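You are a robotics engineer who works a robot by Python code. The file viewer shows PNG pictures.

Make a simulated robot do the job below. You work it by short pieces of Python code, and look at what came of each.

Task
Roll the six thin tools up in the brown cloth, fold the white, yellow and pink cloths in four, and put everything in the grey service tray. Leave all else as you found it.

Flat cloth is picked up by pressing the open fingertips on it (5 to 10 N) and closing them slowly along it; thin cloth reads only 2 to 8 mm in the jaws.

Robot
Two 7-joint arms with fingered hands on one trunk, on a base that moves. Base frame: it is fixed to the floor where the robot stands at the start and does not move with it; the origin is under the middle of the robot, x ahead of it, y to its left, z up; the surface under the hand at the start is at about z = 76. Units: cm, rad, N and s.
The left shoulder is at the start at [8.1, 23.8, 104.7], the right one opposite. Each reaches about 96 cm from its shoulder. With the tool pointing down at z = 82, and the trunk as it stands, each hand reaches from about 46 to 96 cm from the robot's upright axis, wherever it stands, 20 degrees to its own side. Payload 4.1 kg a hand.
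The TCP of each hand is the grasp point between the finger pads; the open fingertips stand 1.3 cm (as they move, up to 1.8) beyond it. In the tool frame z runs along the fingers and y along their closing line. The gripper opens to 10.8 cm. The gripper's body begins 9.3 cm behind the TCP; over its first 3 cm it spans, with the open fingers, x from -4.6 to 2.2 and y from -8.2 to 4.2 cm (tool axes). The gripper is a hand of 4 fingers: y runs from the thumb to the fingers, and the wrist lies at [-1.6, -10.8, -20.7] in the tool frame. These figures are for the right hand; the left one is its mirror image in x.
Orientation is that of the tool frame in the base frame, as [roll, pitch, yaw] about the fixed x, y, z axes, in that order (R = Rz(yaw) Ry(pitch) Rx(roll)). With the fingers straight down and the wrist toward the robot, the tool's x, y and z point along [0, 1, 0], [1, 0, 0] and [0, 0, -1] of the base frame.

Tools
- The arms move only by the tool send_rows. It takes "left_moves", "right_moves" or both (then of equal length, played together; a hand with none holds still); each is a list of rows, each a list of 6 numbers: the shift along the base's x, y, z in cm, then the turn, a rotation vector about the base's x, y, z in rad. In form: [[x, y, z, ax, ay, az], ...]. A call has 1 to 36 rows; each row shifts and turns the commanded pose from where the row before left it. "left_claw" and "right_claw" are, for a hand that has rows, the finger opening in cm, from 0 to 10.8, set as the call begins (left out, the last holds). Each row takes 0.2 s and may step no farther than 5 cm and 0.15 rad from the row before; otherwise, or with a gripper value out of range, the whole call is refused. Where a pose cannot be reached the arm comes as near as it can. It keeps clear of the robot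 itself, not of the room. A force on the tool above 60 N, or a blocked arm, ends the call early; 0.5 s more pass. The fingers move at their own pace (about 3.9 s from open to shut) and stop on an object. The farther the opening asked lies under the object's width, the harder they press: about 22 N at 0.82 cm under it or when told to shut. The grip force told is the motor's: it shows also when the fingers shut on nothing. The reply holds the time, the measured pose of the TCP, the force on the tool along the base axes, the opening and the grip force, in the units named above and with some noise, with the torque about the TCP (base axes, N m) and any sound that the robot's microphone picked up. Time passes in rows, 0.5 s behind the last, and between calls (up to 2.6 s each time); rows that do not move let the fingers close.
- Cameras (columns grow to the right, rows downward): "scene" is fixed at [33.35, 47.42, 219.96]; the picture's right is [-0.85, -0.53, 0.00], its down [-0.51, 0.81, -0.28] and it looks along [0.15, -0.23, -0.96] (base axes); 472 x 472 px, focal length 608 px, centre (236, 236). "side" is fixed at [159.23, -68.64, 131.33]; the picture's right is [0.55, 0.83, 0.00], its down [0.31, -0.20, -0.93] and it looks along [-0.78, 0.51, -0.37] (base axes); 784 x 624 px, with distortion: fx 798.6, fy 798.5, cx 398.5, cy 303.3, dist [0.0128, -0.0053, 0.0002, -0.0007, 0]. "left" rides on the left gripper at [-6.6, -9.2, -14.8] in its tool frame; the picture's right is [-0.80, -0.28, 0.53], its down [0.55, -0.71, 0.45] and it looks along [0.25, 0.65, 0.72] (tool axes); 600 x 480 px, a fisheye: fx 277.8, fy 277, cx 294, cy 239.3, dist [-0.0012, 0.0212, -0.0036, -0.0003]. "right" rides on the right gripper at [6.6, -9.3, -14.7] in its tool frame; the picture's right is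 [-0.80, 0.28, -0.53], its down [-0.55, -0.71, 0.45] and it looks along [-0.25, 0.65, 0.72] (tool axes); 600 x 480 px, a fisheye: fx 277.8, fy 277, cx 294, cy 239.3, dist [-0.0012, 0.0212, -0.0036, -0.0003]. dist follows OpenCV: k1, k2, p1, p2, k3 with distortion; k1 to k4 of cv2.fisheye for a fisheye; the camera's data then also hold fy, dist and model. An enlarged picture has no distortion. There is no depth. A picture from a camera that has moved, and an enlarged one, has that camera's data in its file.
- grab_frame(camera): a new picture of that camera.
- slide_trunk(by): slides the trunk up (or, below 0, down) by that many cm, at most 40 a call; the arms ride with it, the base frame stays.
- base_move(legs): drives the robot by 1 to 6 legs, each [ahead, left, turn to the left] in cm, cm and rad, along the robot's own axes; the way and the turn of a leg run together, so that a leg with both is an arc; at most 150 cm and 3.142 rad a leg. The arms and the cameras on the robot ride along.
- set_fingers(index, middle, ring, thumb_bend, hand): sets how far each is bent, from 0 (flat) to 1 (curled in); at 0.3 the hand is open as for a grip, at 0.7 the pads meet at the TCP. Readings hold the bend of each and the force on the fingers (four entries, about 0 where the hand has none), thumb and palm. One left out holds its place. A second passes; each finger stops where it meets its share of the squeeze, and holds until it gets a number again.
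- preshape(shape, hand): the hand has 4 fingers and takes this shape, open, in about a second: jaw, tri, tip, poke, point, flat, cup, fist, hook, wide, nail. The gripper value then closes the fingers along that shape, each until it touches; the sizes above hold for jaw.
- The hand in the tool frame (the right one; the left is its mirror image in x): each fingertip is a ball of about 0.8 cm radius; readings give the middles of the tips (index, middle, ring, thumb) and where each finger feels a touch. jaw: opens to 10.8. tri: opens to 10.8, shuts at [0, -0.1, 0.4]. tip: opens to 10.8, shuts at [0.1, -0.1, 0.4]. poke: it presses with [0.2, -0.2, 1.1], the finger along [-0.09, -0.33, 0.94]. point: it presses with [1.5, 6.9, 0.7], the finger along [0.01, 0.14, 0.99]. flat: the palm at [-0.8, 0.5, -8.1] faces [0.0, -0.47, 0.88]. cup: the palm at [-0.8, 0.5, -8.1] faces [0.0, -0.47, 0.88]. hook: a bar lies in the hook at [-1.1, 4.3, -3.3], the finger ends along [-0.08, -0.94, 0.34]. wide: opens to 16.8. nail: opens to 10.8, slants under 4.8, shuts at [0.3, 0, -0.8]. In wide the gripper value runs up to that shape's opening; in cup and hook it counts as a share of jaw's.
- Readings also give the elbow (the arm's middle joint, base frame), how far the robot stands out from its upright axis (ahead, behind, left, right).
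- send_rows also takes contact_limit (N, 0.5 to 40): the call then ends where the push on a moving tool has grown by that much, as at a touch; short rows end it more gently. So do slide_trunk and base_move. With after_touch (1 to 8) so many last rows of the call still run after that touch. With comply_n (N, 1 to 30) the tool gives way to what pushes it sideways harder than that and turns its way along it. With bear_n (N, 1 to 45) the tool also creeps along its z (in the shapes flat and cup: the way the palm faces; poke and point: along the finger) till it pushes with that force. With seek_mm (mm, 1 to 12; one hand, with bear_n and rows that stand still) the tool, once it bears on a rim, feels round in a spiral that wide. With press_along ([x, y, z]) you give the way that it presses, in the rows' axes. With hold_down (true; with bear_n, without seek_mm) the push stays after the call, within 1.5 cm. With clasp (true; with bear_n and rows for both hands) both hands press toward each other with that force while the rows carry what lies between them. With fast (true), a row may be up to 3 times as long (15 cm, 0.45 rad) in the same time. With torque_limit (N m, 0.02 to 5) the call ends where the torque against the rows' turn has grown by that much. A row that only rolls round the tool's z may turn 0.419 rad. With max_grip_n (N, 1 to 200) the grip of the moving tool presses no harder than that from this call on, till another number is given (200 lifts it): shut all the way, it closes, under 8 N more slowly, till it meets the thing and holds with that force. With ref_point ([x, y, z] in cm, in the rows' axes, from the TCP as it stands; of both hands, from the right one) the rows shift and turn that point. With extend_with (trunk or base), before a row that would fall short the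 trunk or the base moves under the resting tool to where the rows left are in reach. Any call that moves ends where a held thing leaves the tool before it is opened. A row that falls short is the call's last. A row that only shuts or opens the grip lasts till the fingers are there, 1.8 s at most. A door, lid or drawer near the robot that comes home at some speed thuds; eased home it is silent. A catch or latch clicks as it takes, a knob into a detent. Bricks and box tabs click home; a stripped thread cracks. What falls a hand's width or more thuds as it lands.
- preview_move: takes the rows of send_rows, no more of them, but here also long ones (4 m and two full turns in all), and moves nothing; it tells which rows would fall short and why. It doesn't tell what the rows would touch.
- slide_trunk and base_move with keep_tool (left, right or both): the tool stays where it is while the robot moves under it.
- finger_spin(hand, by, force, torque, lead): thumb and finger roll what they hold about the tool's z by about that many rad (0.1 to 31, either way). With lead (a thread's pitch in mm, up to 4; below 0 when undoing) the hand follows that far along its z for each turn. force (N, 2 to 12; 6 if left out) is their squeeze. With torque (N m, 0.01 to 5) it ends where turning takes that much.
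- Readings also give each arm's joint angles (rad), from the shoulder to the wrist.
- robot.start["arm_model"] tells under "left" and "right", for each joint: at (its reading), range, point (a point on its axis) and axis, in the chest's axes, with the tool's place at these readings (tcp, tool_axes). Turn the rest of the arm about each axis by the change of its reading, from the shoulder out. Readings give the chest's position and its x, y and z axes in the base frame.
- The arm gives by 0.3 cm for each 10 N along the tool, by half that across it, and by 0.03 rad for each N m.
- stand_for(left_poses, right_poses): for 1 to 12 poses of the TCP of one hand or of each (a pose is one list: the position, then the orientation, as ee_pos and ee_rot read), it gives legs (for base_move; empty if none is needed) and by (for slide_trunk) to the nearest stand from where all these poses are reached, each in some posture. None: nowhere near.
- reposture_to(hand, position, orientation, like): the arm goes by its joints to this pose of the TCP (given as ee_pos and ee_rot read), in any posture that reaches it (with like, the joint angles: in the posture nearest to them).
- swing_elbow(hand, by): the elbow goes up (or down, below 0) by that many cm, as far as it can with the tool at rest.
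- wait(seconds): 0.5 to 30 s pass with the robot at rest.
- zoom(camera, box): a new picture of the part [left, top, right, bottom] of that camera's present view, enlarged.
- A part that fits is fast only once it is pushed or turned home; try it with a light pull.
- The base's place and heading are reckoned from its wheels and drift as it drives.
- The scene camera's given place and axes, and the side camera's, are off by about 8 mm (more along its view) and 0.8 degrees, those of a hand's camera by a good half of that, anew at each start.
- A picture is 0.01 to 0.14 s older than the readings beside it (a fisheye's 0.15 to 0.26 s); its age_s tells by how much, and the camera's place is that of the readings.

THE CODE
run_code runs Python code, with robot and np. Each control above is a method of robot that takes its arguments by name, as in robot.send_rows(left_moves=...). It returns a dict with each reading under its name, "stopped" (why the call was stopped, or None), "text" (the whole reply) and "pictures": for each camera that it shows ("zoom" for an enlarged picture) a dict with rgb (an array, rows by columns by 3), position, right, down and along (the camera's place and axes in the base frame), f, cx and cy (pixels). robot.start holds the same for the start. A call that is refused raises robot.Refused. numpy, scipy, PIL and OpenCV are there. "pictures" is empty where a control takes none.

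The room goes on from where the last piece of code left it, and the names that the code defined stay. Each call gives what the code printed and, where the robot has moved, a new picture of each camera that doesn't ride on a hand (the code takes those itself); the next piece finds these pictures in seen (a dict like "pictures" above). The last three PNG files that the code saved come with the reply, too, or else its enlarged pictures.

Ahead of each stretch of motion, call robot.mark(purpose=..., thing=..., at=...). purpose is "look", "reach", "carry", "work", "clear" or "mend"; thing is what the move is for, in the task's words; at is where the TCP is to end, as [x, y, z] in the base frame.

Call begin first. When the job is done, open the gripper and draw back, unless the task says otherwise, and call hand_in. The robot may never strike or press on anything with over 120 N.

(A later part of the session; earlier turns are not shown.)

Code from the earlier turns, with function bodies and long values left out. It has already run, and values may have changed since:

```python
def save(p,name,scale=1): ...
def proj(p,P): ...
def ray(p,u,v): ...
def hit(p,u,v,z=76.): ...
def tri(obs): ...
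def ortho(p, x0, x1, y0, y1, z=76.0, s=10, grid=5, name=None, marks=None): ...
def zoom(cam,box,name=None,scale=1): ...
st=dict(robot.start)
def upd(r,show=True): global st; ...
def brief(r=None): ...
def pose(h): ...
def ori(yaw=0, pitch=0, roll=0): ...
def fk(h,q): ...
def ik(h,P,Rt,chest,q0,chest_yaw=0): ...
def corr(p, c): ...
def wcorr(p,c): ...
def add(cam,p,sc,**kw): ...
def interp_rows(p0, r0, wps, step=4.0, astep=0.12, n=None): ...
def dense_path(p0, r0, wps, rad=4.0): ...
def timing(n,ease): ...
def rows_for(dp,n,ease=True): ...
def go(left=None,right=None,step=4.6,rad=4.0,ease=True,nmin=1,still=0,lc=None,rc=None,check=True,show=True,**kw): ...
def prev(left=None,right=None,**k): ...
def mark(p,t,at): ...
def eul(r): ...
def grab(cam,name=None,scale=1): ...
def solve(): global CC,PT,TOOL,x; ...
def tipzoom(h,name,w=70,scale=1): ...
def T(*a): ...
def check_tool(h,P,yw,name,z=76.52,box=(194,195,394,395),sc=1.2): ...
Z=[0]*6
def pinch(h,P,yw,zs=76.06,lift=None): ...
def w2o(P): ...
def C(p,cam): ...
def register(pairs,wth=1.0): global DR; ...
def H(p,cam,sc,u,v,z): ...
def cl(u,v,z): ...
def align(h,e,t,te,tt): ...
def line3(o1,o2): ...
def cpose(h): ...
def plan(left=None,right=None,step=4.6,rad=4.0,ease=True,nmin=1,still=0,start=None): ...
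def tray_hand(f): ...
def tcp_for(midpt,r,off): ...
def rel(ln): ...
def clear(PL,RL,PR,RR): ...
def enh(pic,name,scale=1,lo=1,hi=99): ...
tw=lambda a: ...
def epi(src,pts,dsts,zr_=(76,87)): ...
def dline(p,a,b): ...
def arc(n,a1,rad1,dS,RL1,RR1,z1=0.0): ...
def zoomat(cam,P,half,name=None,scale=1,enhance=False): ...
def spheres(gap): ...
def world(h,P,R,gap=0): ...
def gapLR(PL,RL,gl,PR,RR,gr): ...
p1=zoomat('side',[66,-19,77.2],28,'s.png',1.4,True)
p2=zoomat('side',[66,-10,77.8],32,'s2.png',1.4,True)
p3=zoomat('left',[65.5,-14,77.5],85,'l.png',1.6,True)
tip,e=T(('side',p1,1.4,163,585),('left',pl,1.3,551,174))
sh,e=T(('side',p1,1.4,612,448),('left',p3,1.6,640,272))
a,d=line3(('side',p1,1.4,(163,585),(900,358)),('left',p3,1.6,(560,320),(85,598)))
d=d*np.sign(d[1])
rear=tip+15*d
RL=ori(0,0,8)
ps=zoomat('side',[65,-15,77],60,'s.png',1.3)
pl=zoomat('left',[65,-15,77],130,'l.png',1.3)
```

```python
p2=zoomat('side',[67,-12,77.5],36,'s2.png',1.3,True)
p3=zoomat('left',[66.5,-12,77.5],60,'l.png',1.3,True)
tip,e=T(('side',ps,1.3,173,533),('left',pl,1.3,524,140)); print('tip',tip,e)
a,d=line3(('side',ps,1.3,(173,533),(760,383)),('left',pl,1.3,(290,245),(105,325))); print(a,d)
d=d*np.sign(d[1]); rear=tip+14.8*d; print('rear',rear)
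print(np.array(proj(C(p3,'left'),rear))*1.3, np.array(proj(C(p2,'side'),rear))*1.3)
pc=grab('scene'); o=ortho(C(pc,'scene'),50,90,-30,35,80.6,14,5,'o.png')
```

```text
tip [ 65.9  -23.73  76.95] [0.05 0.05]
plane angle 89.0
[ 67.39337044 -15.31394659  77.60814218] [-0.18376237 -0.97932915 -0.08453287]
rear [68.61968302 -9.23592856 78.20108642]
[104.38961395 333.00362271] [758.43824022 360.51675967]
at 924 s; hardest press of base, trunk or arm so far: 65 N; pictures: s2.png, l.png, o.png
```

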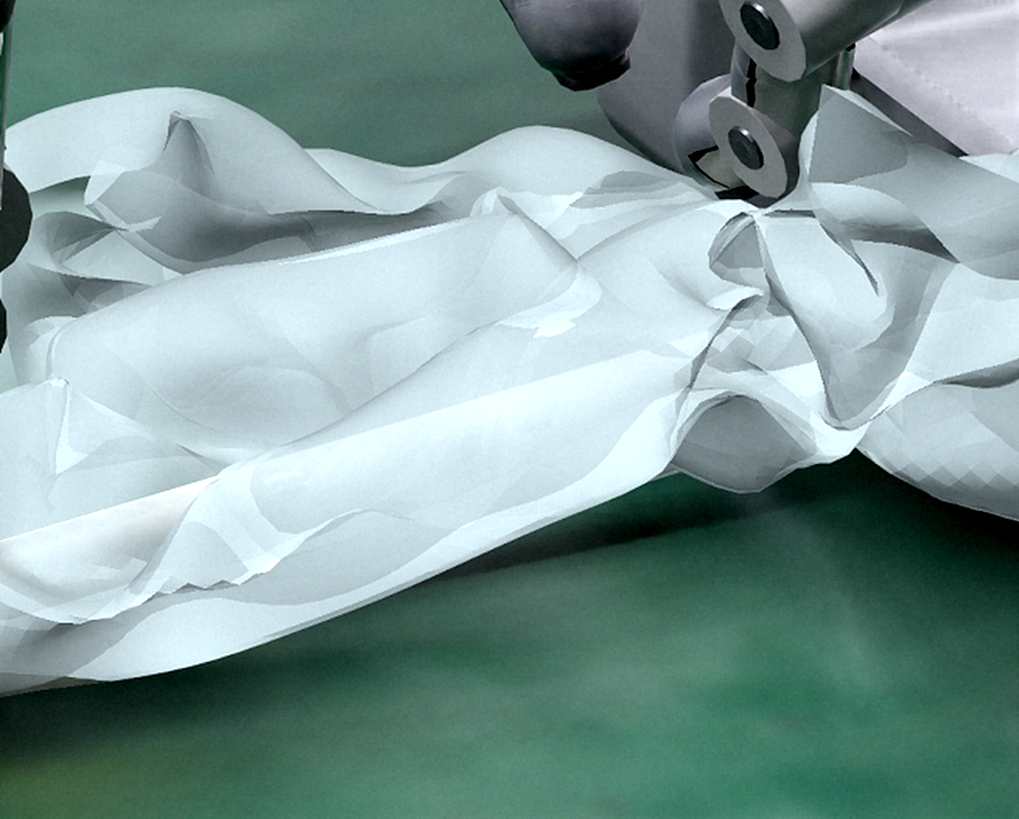

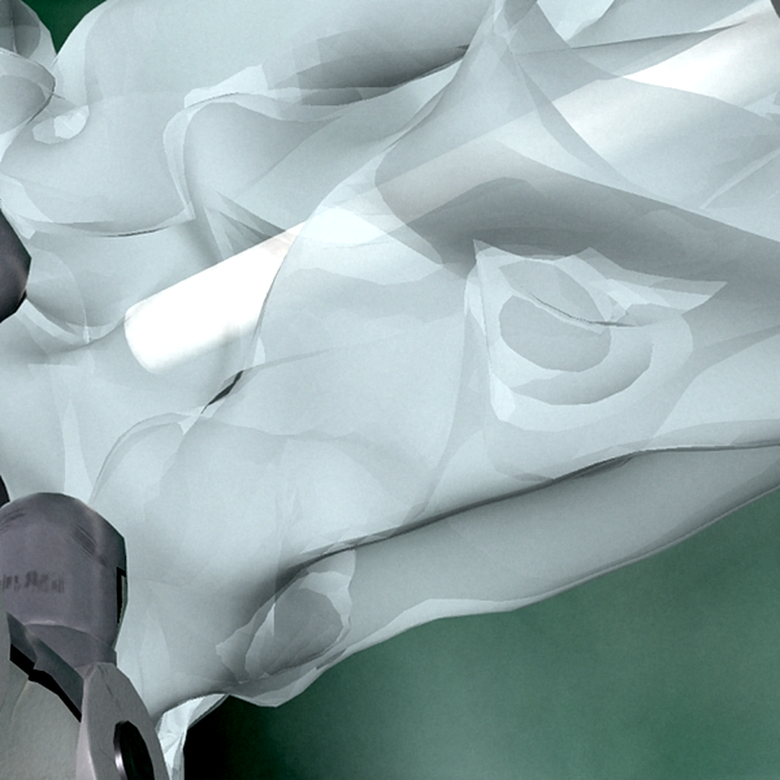

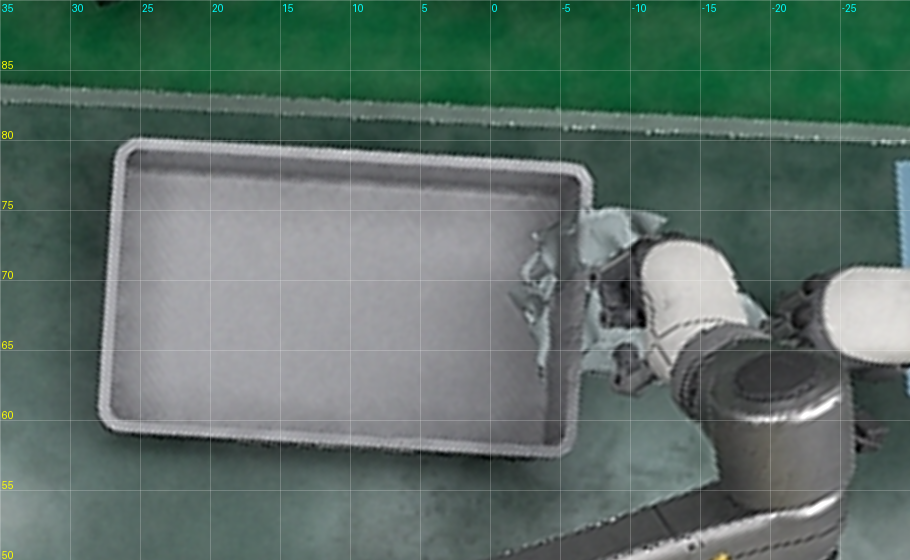

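```python
rear2,e=T(('side',p2,1.3,668,378),('left',p3,1.3,140,343)); print(rear2,e)
G=rear2-0.9*d; print(G)
RL=ori(-10,0,8)
off=RL.apply([-0.1,0,-0.85])
Gt=G-off; print(Gt)
mark('mend','silver tool in the grey sleeve',[Gt[0],Gt[1],76.8])
PR,RR=pose('right'); print(gapLR(np.array([Gt[0],Gt[1],76.8]),RL,2.4,PR,RR,0))
r=go(left=[([Gt[0],Gt[1],79.6],RL)],step=1.2,lc=2.4)
r=go(left=[([Gt[0],Gt[1],75.9],RL)],step=0.7,ease=False,contact_limit=12)
robot.wait(seconds=0.5)
ps=zoomat('side',[66,-15,77],60,'s.png',1.3)
pl=zoomat('left',[67,-13,77],100,'l.png',1.3,True)
```

```text
[68.05 -9.98 78.11] [0.32 0.32]
[ 67.88461387 -10.86139624  78.03392042]
[ 67.92235178 -10.64737393  77.20610987]
(4.8, 15, 4)
t=925.2 stopped=None
 L p=[67.94, -10.63, 79.65] r=[3.14, -0.145, 1.393] F=[-0.5, 2.3, 2.0] gap=2.39 g=0.1 elb=[39.3, 18.4, 94.0]
 R p=[64.55, -22.18, 77.0] r=[2.997, 0.002, 3.047] F=[0.9, -1.6, 0.4] gap=0.0 g=22.0 elb=[43.0, -46.7, 120.3]
t=927.1 stopped=stopped in row 6 (left hand): the force on the tool changed by as much as was asked; the commanded pose now lies on the row's line, as far along as the tool got
 L p=[67.95, -10.86, 78.02] r=[3.135, -0.138, 1.396] F=[1.1, -2.2, 7.7] gap=2.2 g=0.1 elb=[38.7, 18.2, 93.4]
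 R p=[64.56, -22.19, 77.0] r=[2.999, 0.002, 3.047] F=[0.8, -1.1, 0.5] gap=0.0 g=22.3 elb=[43.0, -46.7, 120.3]
at 928 s; hardest press of base, trunk or arm so far: 65 N; pictures: scene, side, s.png, l.png
```

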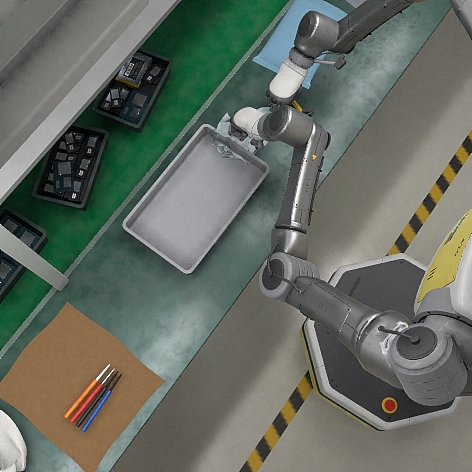

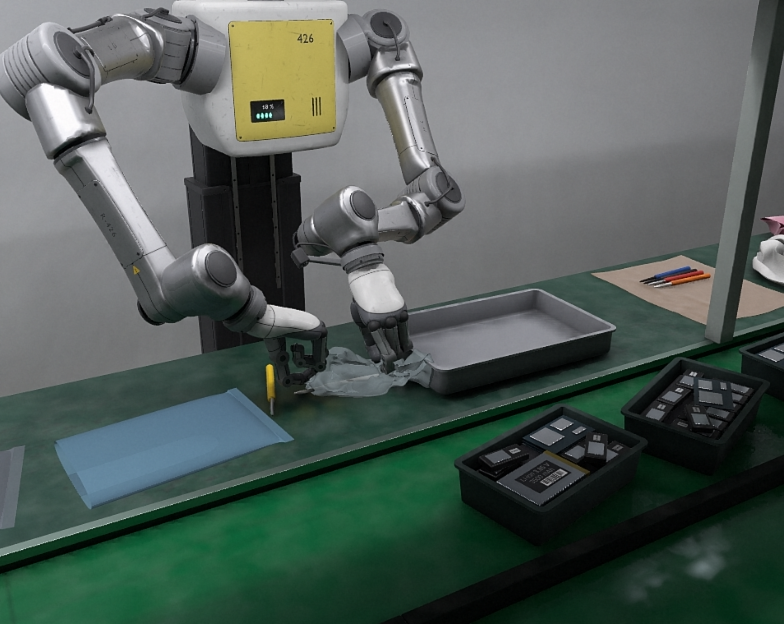

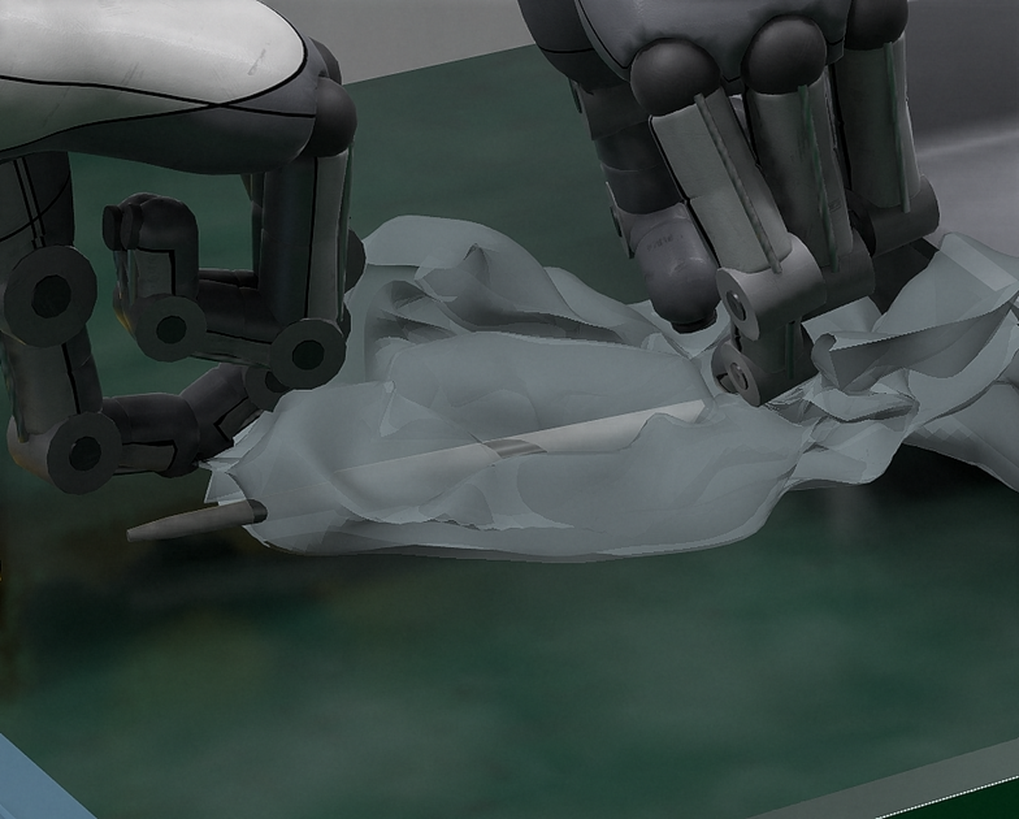

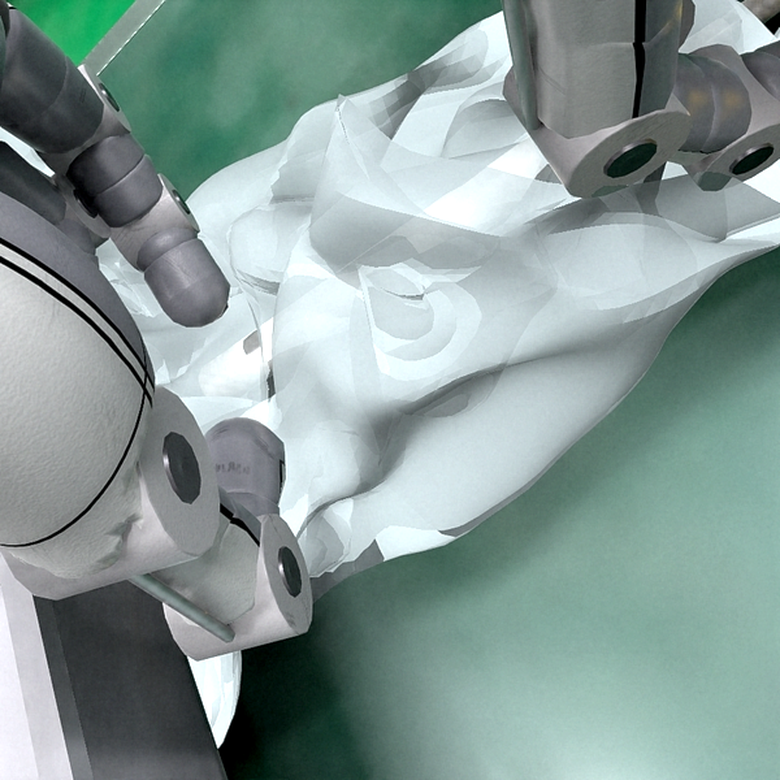

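```python
r=upd(robot.send_rows(left_moves=[Z]*7,bear_n=24))
robot.wait(seconds=0.5)
ps=zoomat('side',[66,-15,77],60,'s.png',1.3)
pl=zoomat('left',[67,-12,77],90,'l.png',1.3,True)
print(st['left_finger forces'],st['left_touch'],st['left_torque'])
P,R=pose('left'); print(np.round(P+R.apply(np.array(st['left_fingertips'])),2))
```

```text
t=932.9 stopped=None
 L p=[67.99, -10.67, 77.11] r=[3.127, -0.136, 1.395] F=[0.1, -0.8, 22.0] gap=2.43 g=0.2 elb=[38.4, 18.4, 93.0]
 R p=[64.48, -22.15, 77.04] r=[2.999, 0.002, 3.047] F=[1.2, -0.8, 0.2] gap=0.0 g=22.6 elb=[43.1, -46.6, 120.2]
[0.0, 0.1, 0.0, 0.0, 0.1, 0.0] [[-0.72, 0.79, -0.06], None, None, None] [-0.08, -0.1, -0.14]
[[ 69.89 -11.31  77.94]
 [ 67.53 -10.42  82.29]
 [ 67.49  -8.71  83.46]
 [ 66.06 -10.51  78.06]]
at 934 s; hardest press of base, trunk or arm so far: 65 N; pictures: scene, side, s.png, l.png
```

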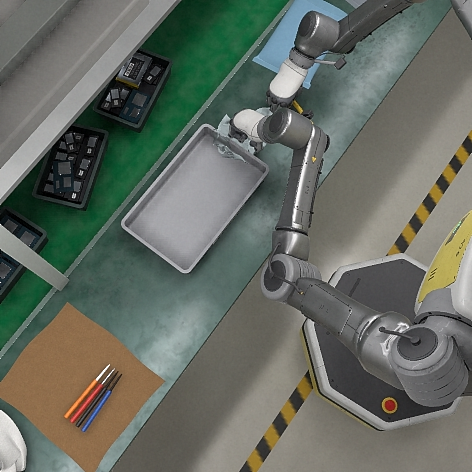

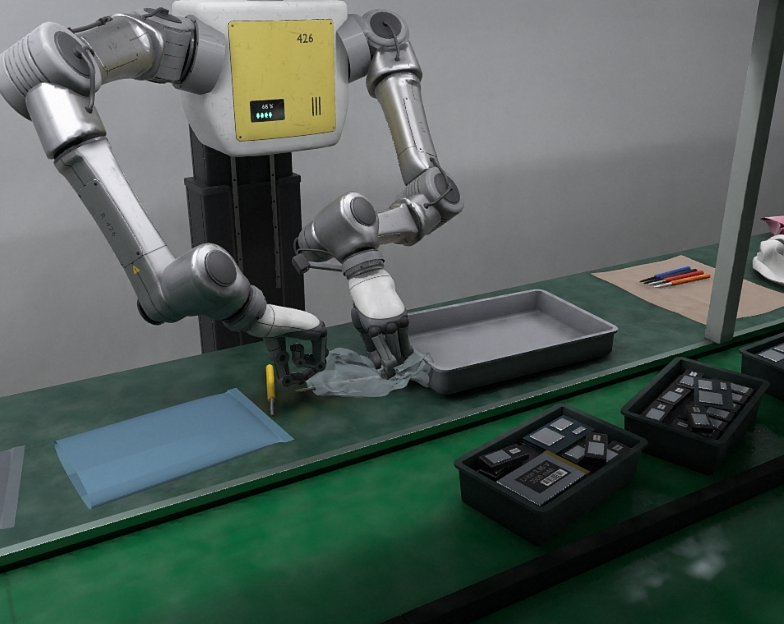

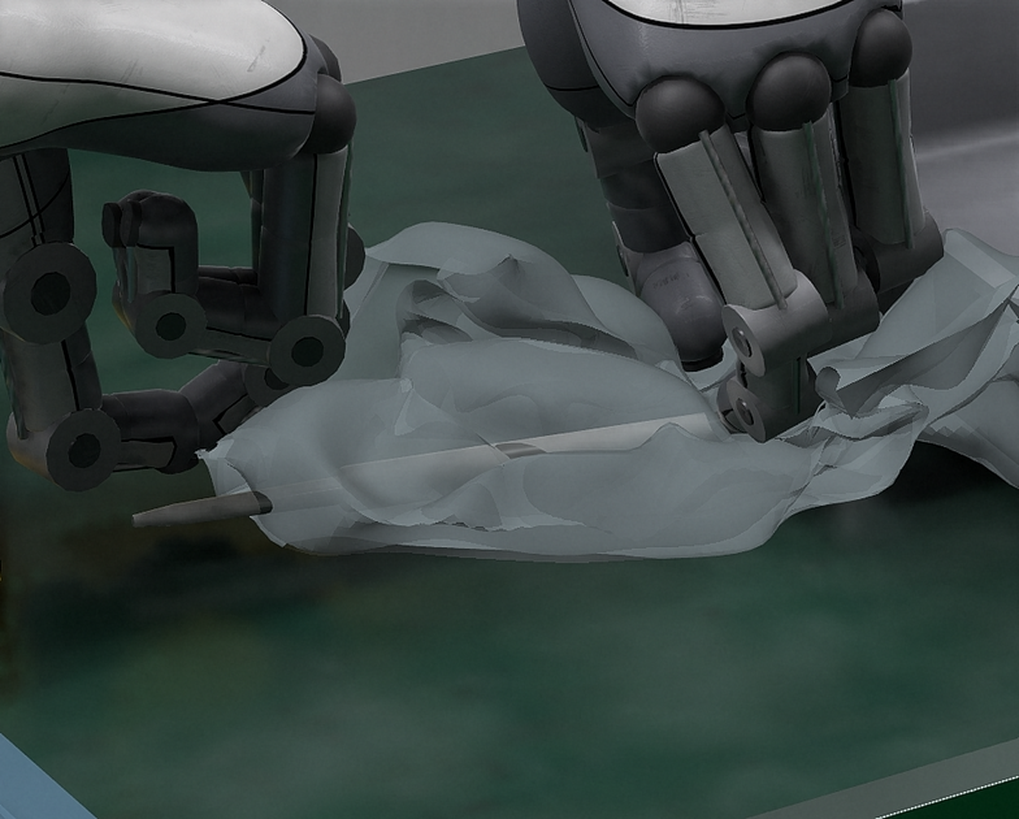

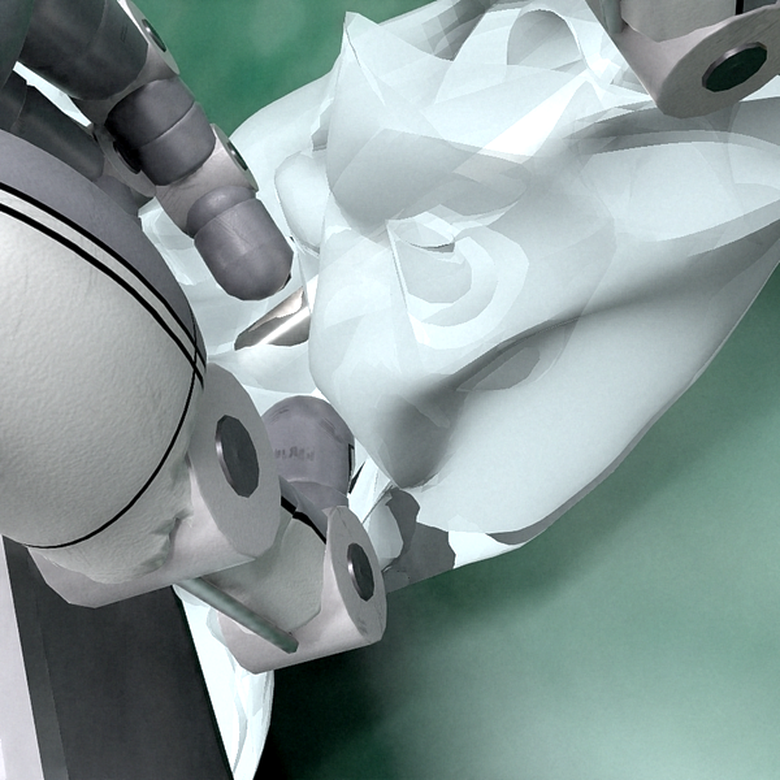

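```python
r=upd(robot.send_rows(left_moves=[Z]*7,left_claw=0,max_grip_n=25,bear_n=28,hold_down=True))
P,R=pose('left'); print(np.round(P+R.apply(np.array(st['left_fingertips'])),2),st['left_finger forces'],st['left_touch'])
mark('mend','grey sleeve (film at the silver tool)',[64.2,-26.5,77.8])
PR,Rr=cpose('right'); print(PR)
r=go(right=[([64.3,-24.2,77.6],Rr),([64.1,-26.2,77.8],Rr)],step=0.6,ease=False,still=2)
robot.wait(seconds=0.5)
ps=zoomat('side',[66,-18,77],65,'s.png',1.3)
pl=zoomat('left',[66,-17,77],110,'l.png',1.3)
```

```text
t=939.3 stopped=None
 L p=[68.02, -10.58, 76.7] r=[3.131, -0.131, 1.396] F=[-1.6, 2.8, 29.1] gap=0.79 g=22.1 elb=[38.3, 18.3, 93.0]
 R p=[64.47, -22.15, 77.07] r=[2.999, 0.002, 3.047] F=[1.3, -1.2, -0.4] gap=0.0 g=22.4 elb=[43.1, -46.6, 120.1]
[[ 68.19 -11.17  77.85]
 [ 67.75 -10.5   83.19]
 [ 67.72  -8.75  84.11]
 [ 67.15 -10.85  77.88]] [0.1, 0.0, 0.0, 0.0, 0.0, 0.0] [[-0.72, 0.79, -0.06], None, None, None]
[ 64.47 -22.15  77.07]
t=942.5 stopped=None
 L p=[68.02, -10.62, 76.71] r=[3.133, -0.131, 1.396] F=[0.1, 0.7, 28.8] gap=0.62 g=22.3 elb=[38.3, 18.3, 92.8]
 R p=[64.12, -26.21, 77.73] r=[2.997, 0.002, 3.047] F=[1.3, 0.3, -0.7] gap=0.04 g=2.4 elb=[41.4, -48.7, 120.3]
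at 944 s; hardest press of base, trunk or arm so far: 65 N; pictures: scene, side, s.png, l.png
```

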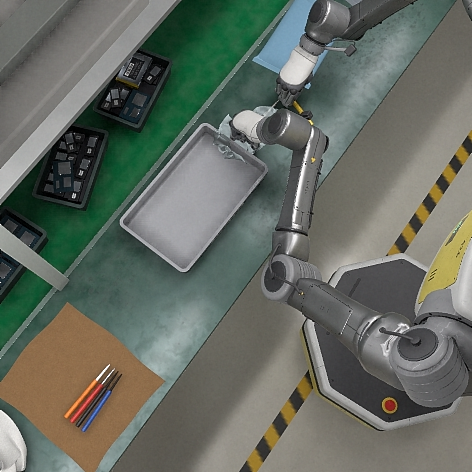

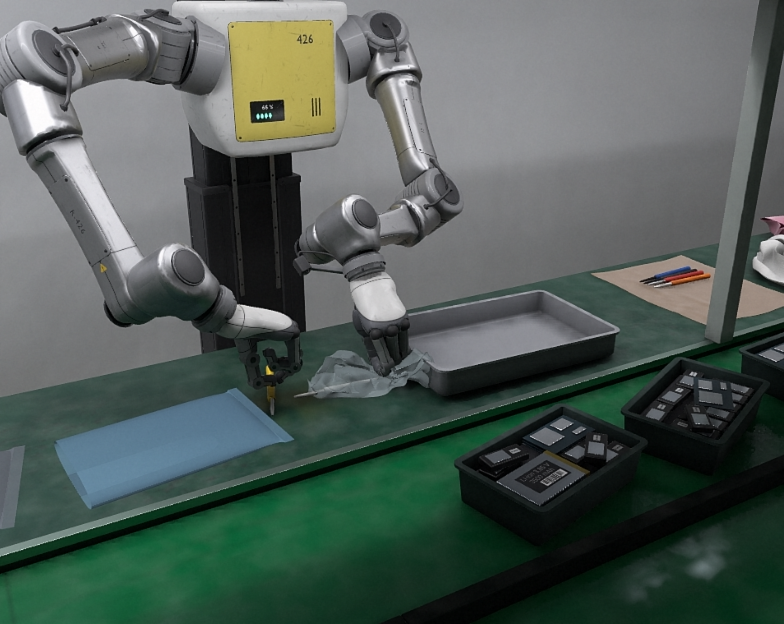

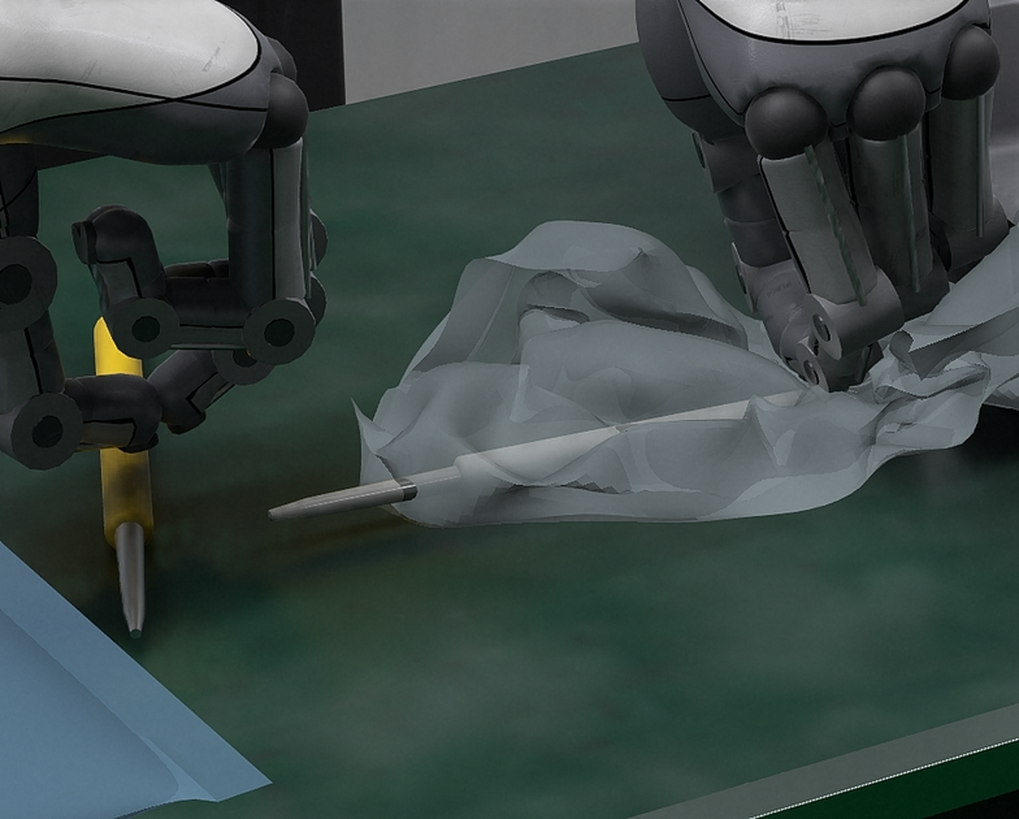

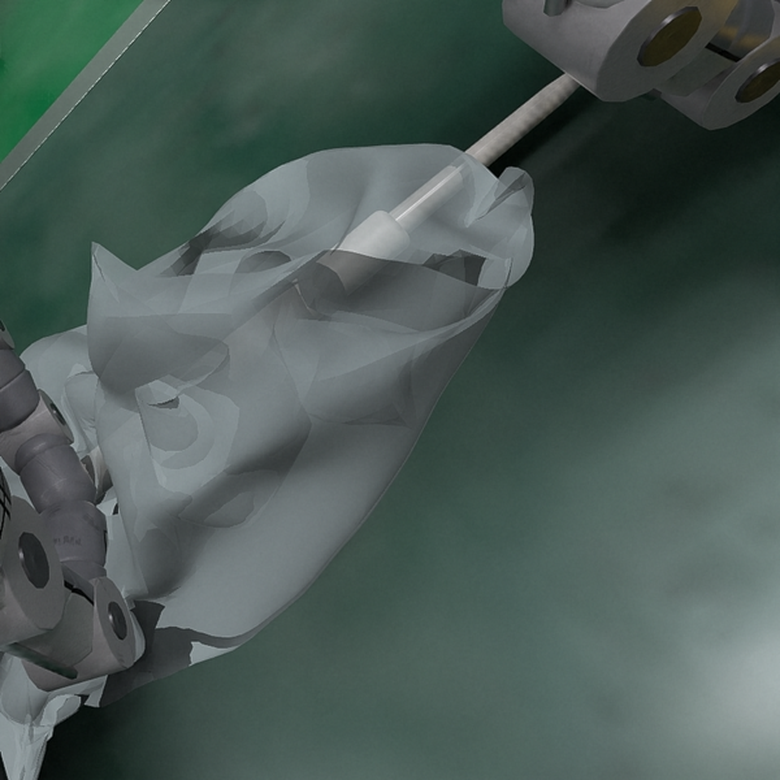

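```python
p1=zoomat('side',[65.8,-19.5,77.4],24,'s.png',1.3,True)
p2=zoomat('right',[65.5,-19,77.5],75,'r.png',1.4,True)
p3=zoomat('left',[65.5,-18,77.5],50,'l.png',1.4,True)
```

```text
at 948 s; hardest press of base, trunk or arm so far: 65 N; pictures: s.png, r.png, l.png
```

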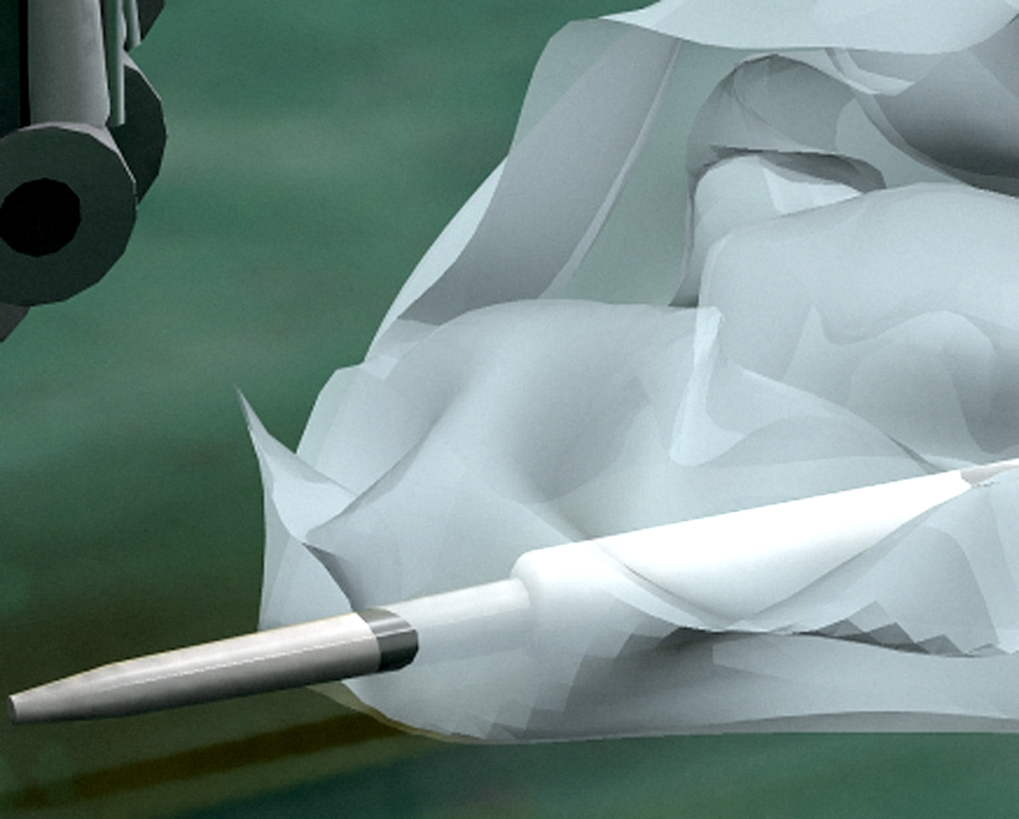

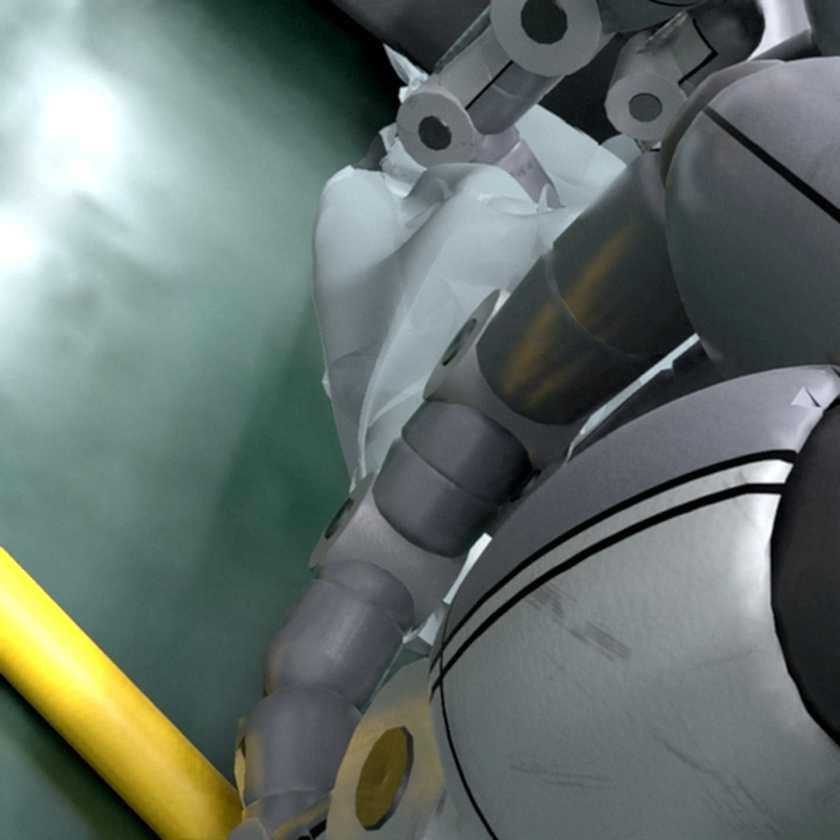

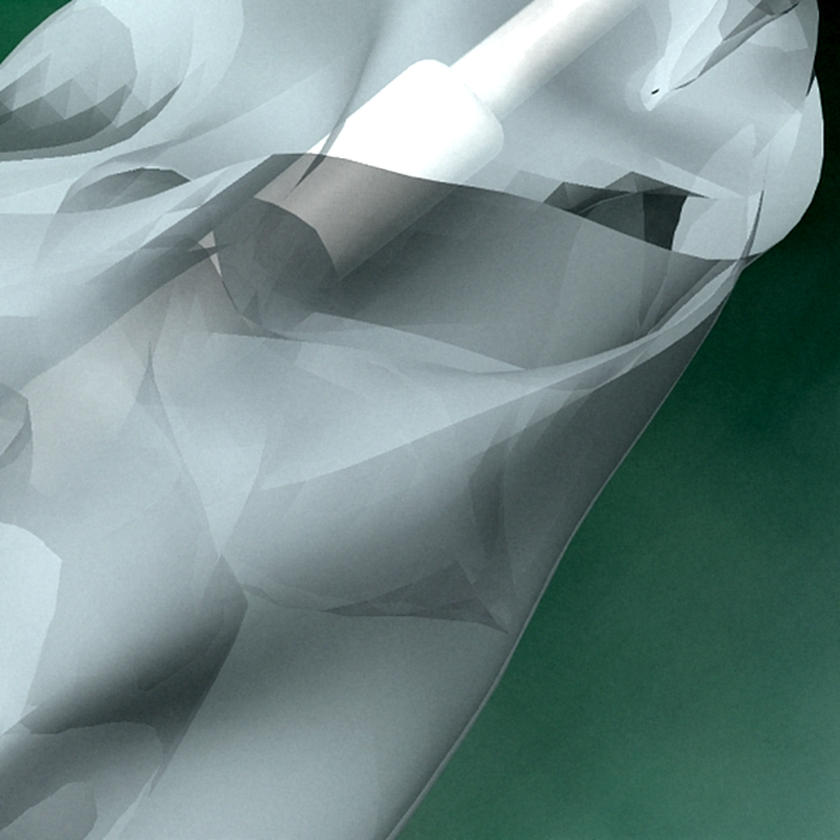

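```python
p3=zoomat('left',[65.3,-21,77.3],36,'l.png',1.4,True)
print('hole',T(('side',p1,1.3,385,640),('left',pl,1.3,468,163)))
a,d=line3(('side',p1,1.3,(12,710),(520,608)),('left',pl,1.3,(575,82),(398,222))); print(a,d)
epi(('side',p1,1.3),[(238,387),(12,710),(305,545),(262,625)],[('left',p3,1.4,'l.png')],zr_=(76,80))
```

```text
hole (array([ 67.61, -21.96,  76.82]), array([0.27, 0.27]))
plane angle 82.0
[ 68.47047845 -15.36201944  76.76935814] [-1.45050176e-01 -9.89424079e-01 -6.61542743e-04]
at 951 s; hardest press of base, trunk or arm so far: 65 N; pictures: l.png
```

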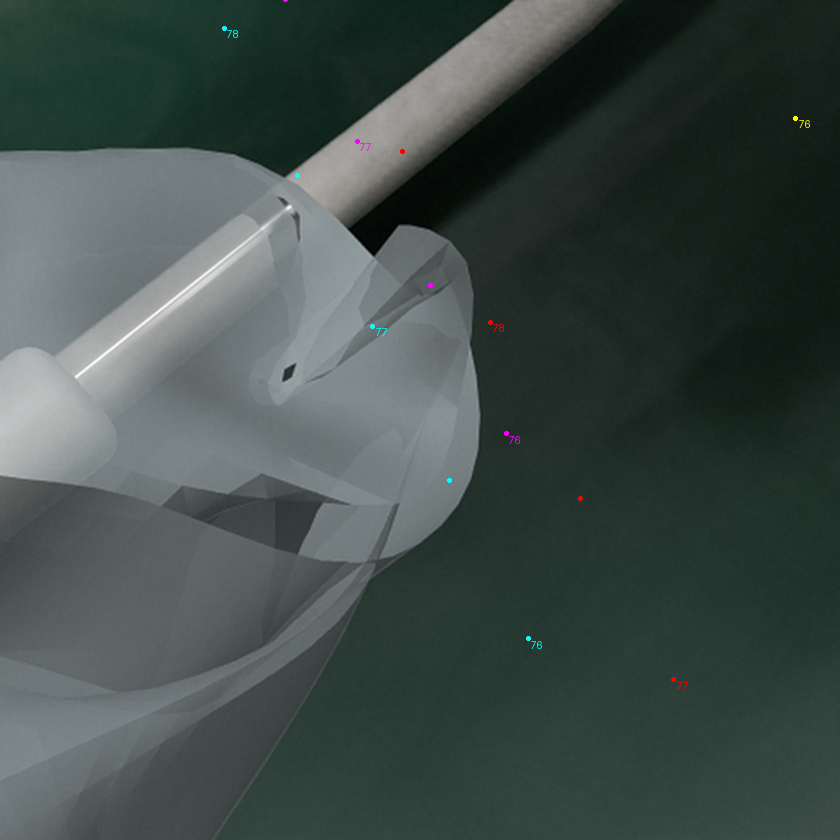

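```python
p4=zoomat('left',[68.5,-12,77],45,'l.png',1.4,True)
p5=zoomat('side',[68.5,-11.5,77.3],22,'s.png',1.3,True)
a,d=line3(('side',ps,1.3,(272,515),(740,414)),('left',p3,1.4,(570,0),(40,420))); print(a,d)
d=d*np.sign(d[1])
s_,e=T(('side',p1,1.3,520,610),('left',p3,1.4,88,385)); print('shoulder',s_,e)
tip=s_-4.5*d; rear=s_+10.45*d; print(tip,rear)
print('corner',T(('side',p1,1.3,238,387),('left',p3,1.4,450,243)))
print(np.array(proj(C(p4,'left'),rear))*1.4, np.array(proj(C(p5,'side'),rear))*1.3)
```

```text
plane angle 82.0
[ 68.27997573 -15.30393136  76.76888846] [-0.13311249 -0.99105177 -0.00987204]
shoulder [ 67.61 -20.46  76.69] [0.06 0.06]
[ 67.01099377 -24.91973296  76.64557583] [ 69.00102557 -10.10350903  76.7931628 ]
corner (array([ 65.41, -21.88,  78.23]), array([0., 0.]))
[241.84595866 543.52720856] [701.12511248 456.58219631]
at 955 s; hardest press of base, trunk or arm so far: 65 N; pictures: l.png, s.png
```

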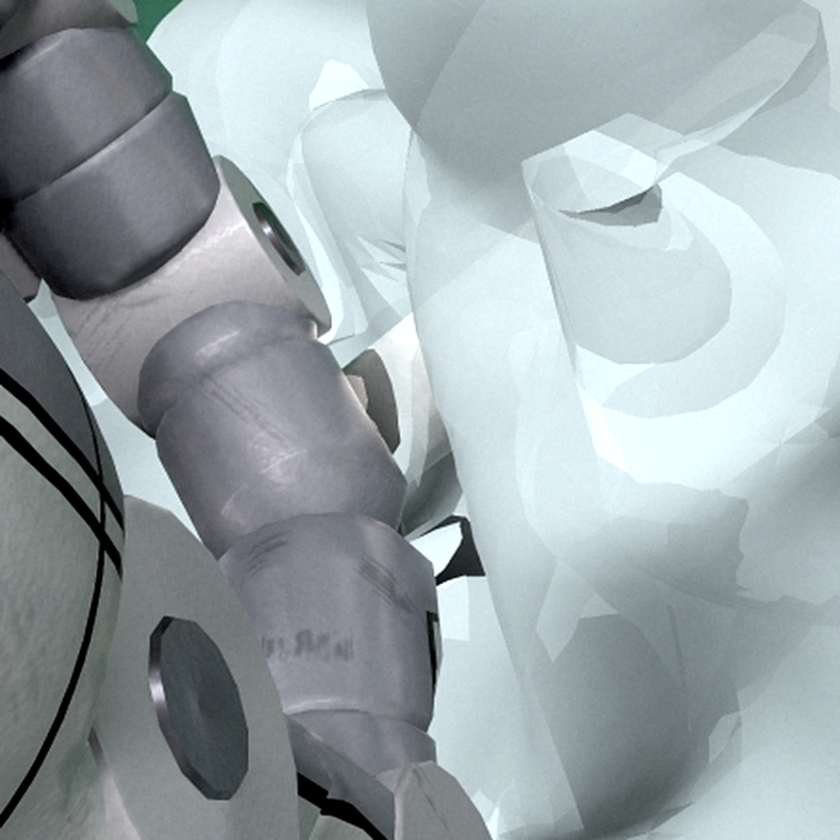

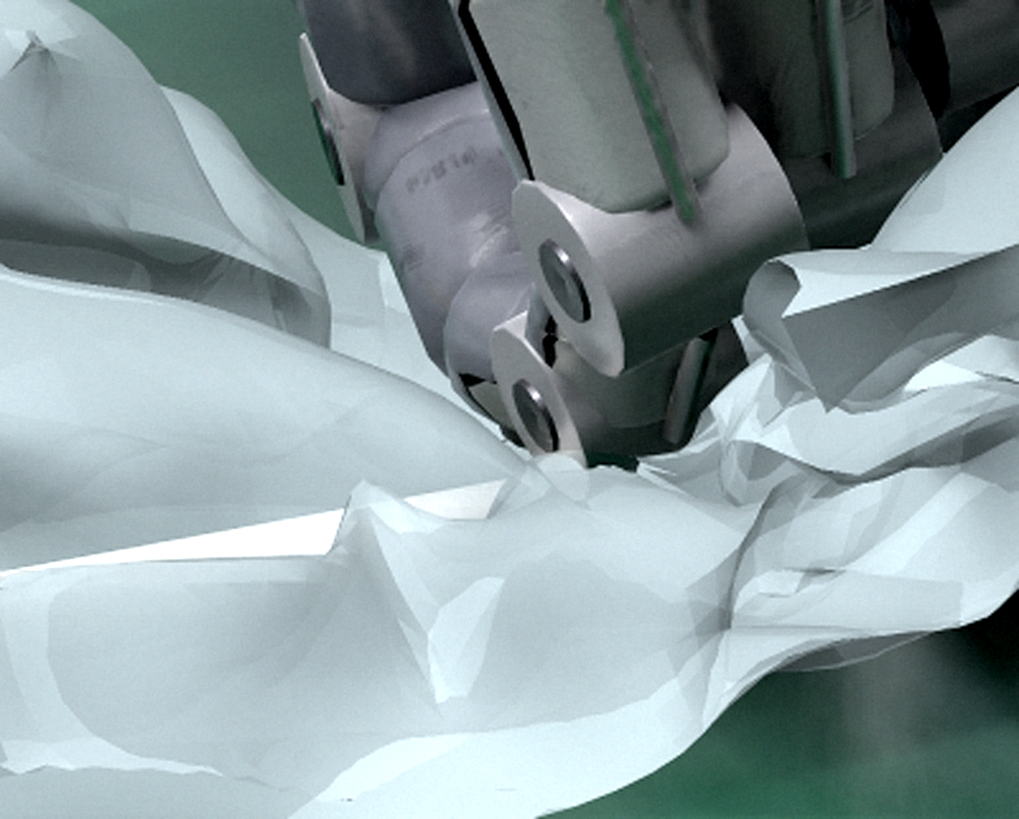

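```python
Rr=ori(82,-8,0)
mark('mend','grey sleeve (film at the silver tool)',[66.05,-21.4,76.3])
PL,RL=pose('left'); print(gapLR(PL,RL,0.3,np.array([66.05,-21.3,76.2]),Rr,3.0))
r=go(right=[([64.6,-25.0,80.2],Rr),([66.0,-21.6,80.2],Rr),([66.05,-21.4,78.3],Rr)],rc=3.0,step=2.0)
r=go(right=[([66.05,-21.3,76.5],Rr)],step=0.6,ease=False,rc=3.0)
robot.wait(seconds=0.5)
ps=zoomat('side',[66,-18,77],65,'s.png',1.3)
pl=zoomat('left',[66,-19,77],90,'l.png',1.3)
pr=zoomat('right',[66,-20,77],90,'r.png',1.3)
```

```text
(4.0, 12, 4)
t=956.5 stopped=None
 L p=[68.05, -10.57, 76.67] r=[3.133, -0.133, 1.396] F=[0.3, 0.2, 27.0] gap=0.46 g=21.5 elb=[38.3, 18.3, 92.8]
 R p=[66.08, -21.44, 78.34] r=[3.0, -0.002, 3.0] F=[0.7, -1.6, 0.1] gap=3.07 g=0.1 elb=[43.2, -46.6, 120.1]
t=957.9 stopped=None
 L p=[68.03, -10.58, 76.66] r=[3.133, -0.133, 1.396] F=[0.4, -0.6, 26.9] gap=0.49 g=22.2 elb=[38.3, 18.3, 92.8]
 R p=[66.08, -21.21, 76.63] r=[3.0, 0.005, 3.003] F=[0.4, -1.0, 4.8] gap=3.13 g=0.0 elb=[43.4, -46.2, 118.7]
at 959 s; hardest press of base, trunk or arm so far: 65 N; pictures: scene, side, s.png, l.png, r.png
```

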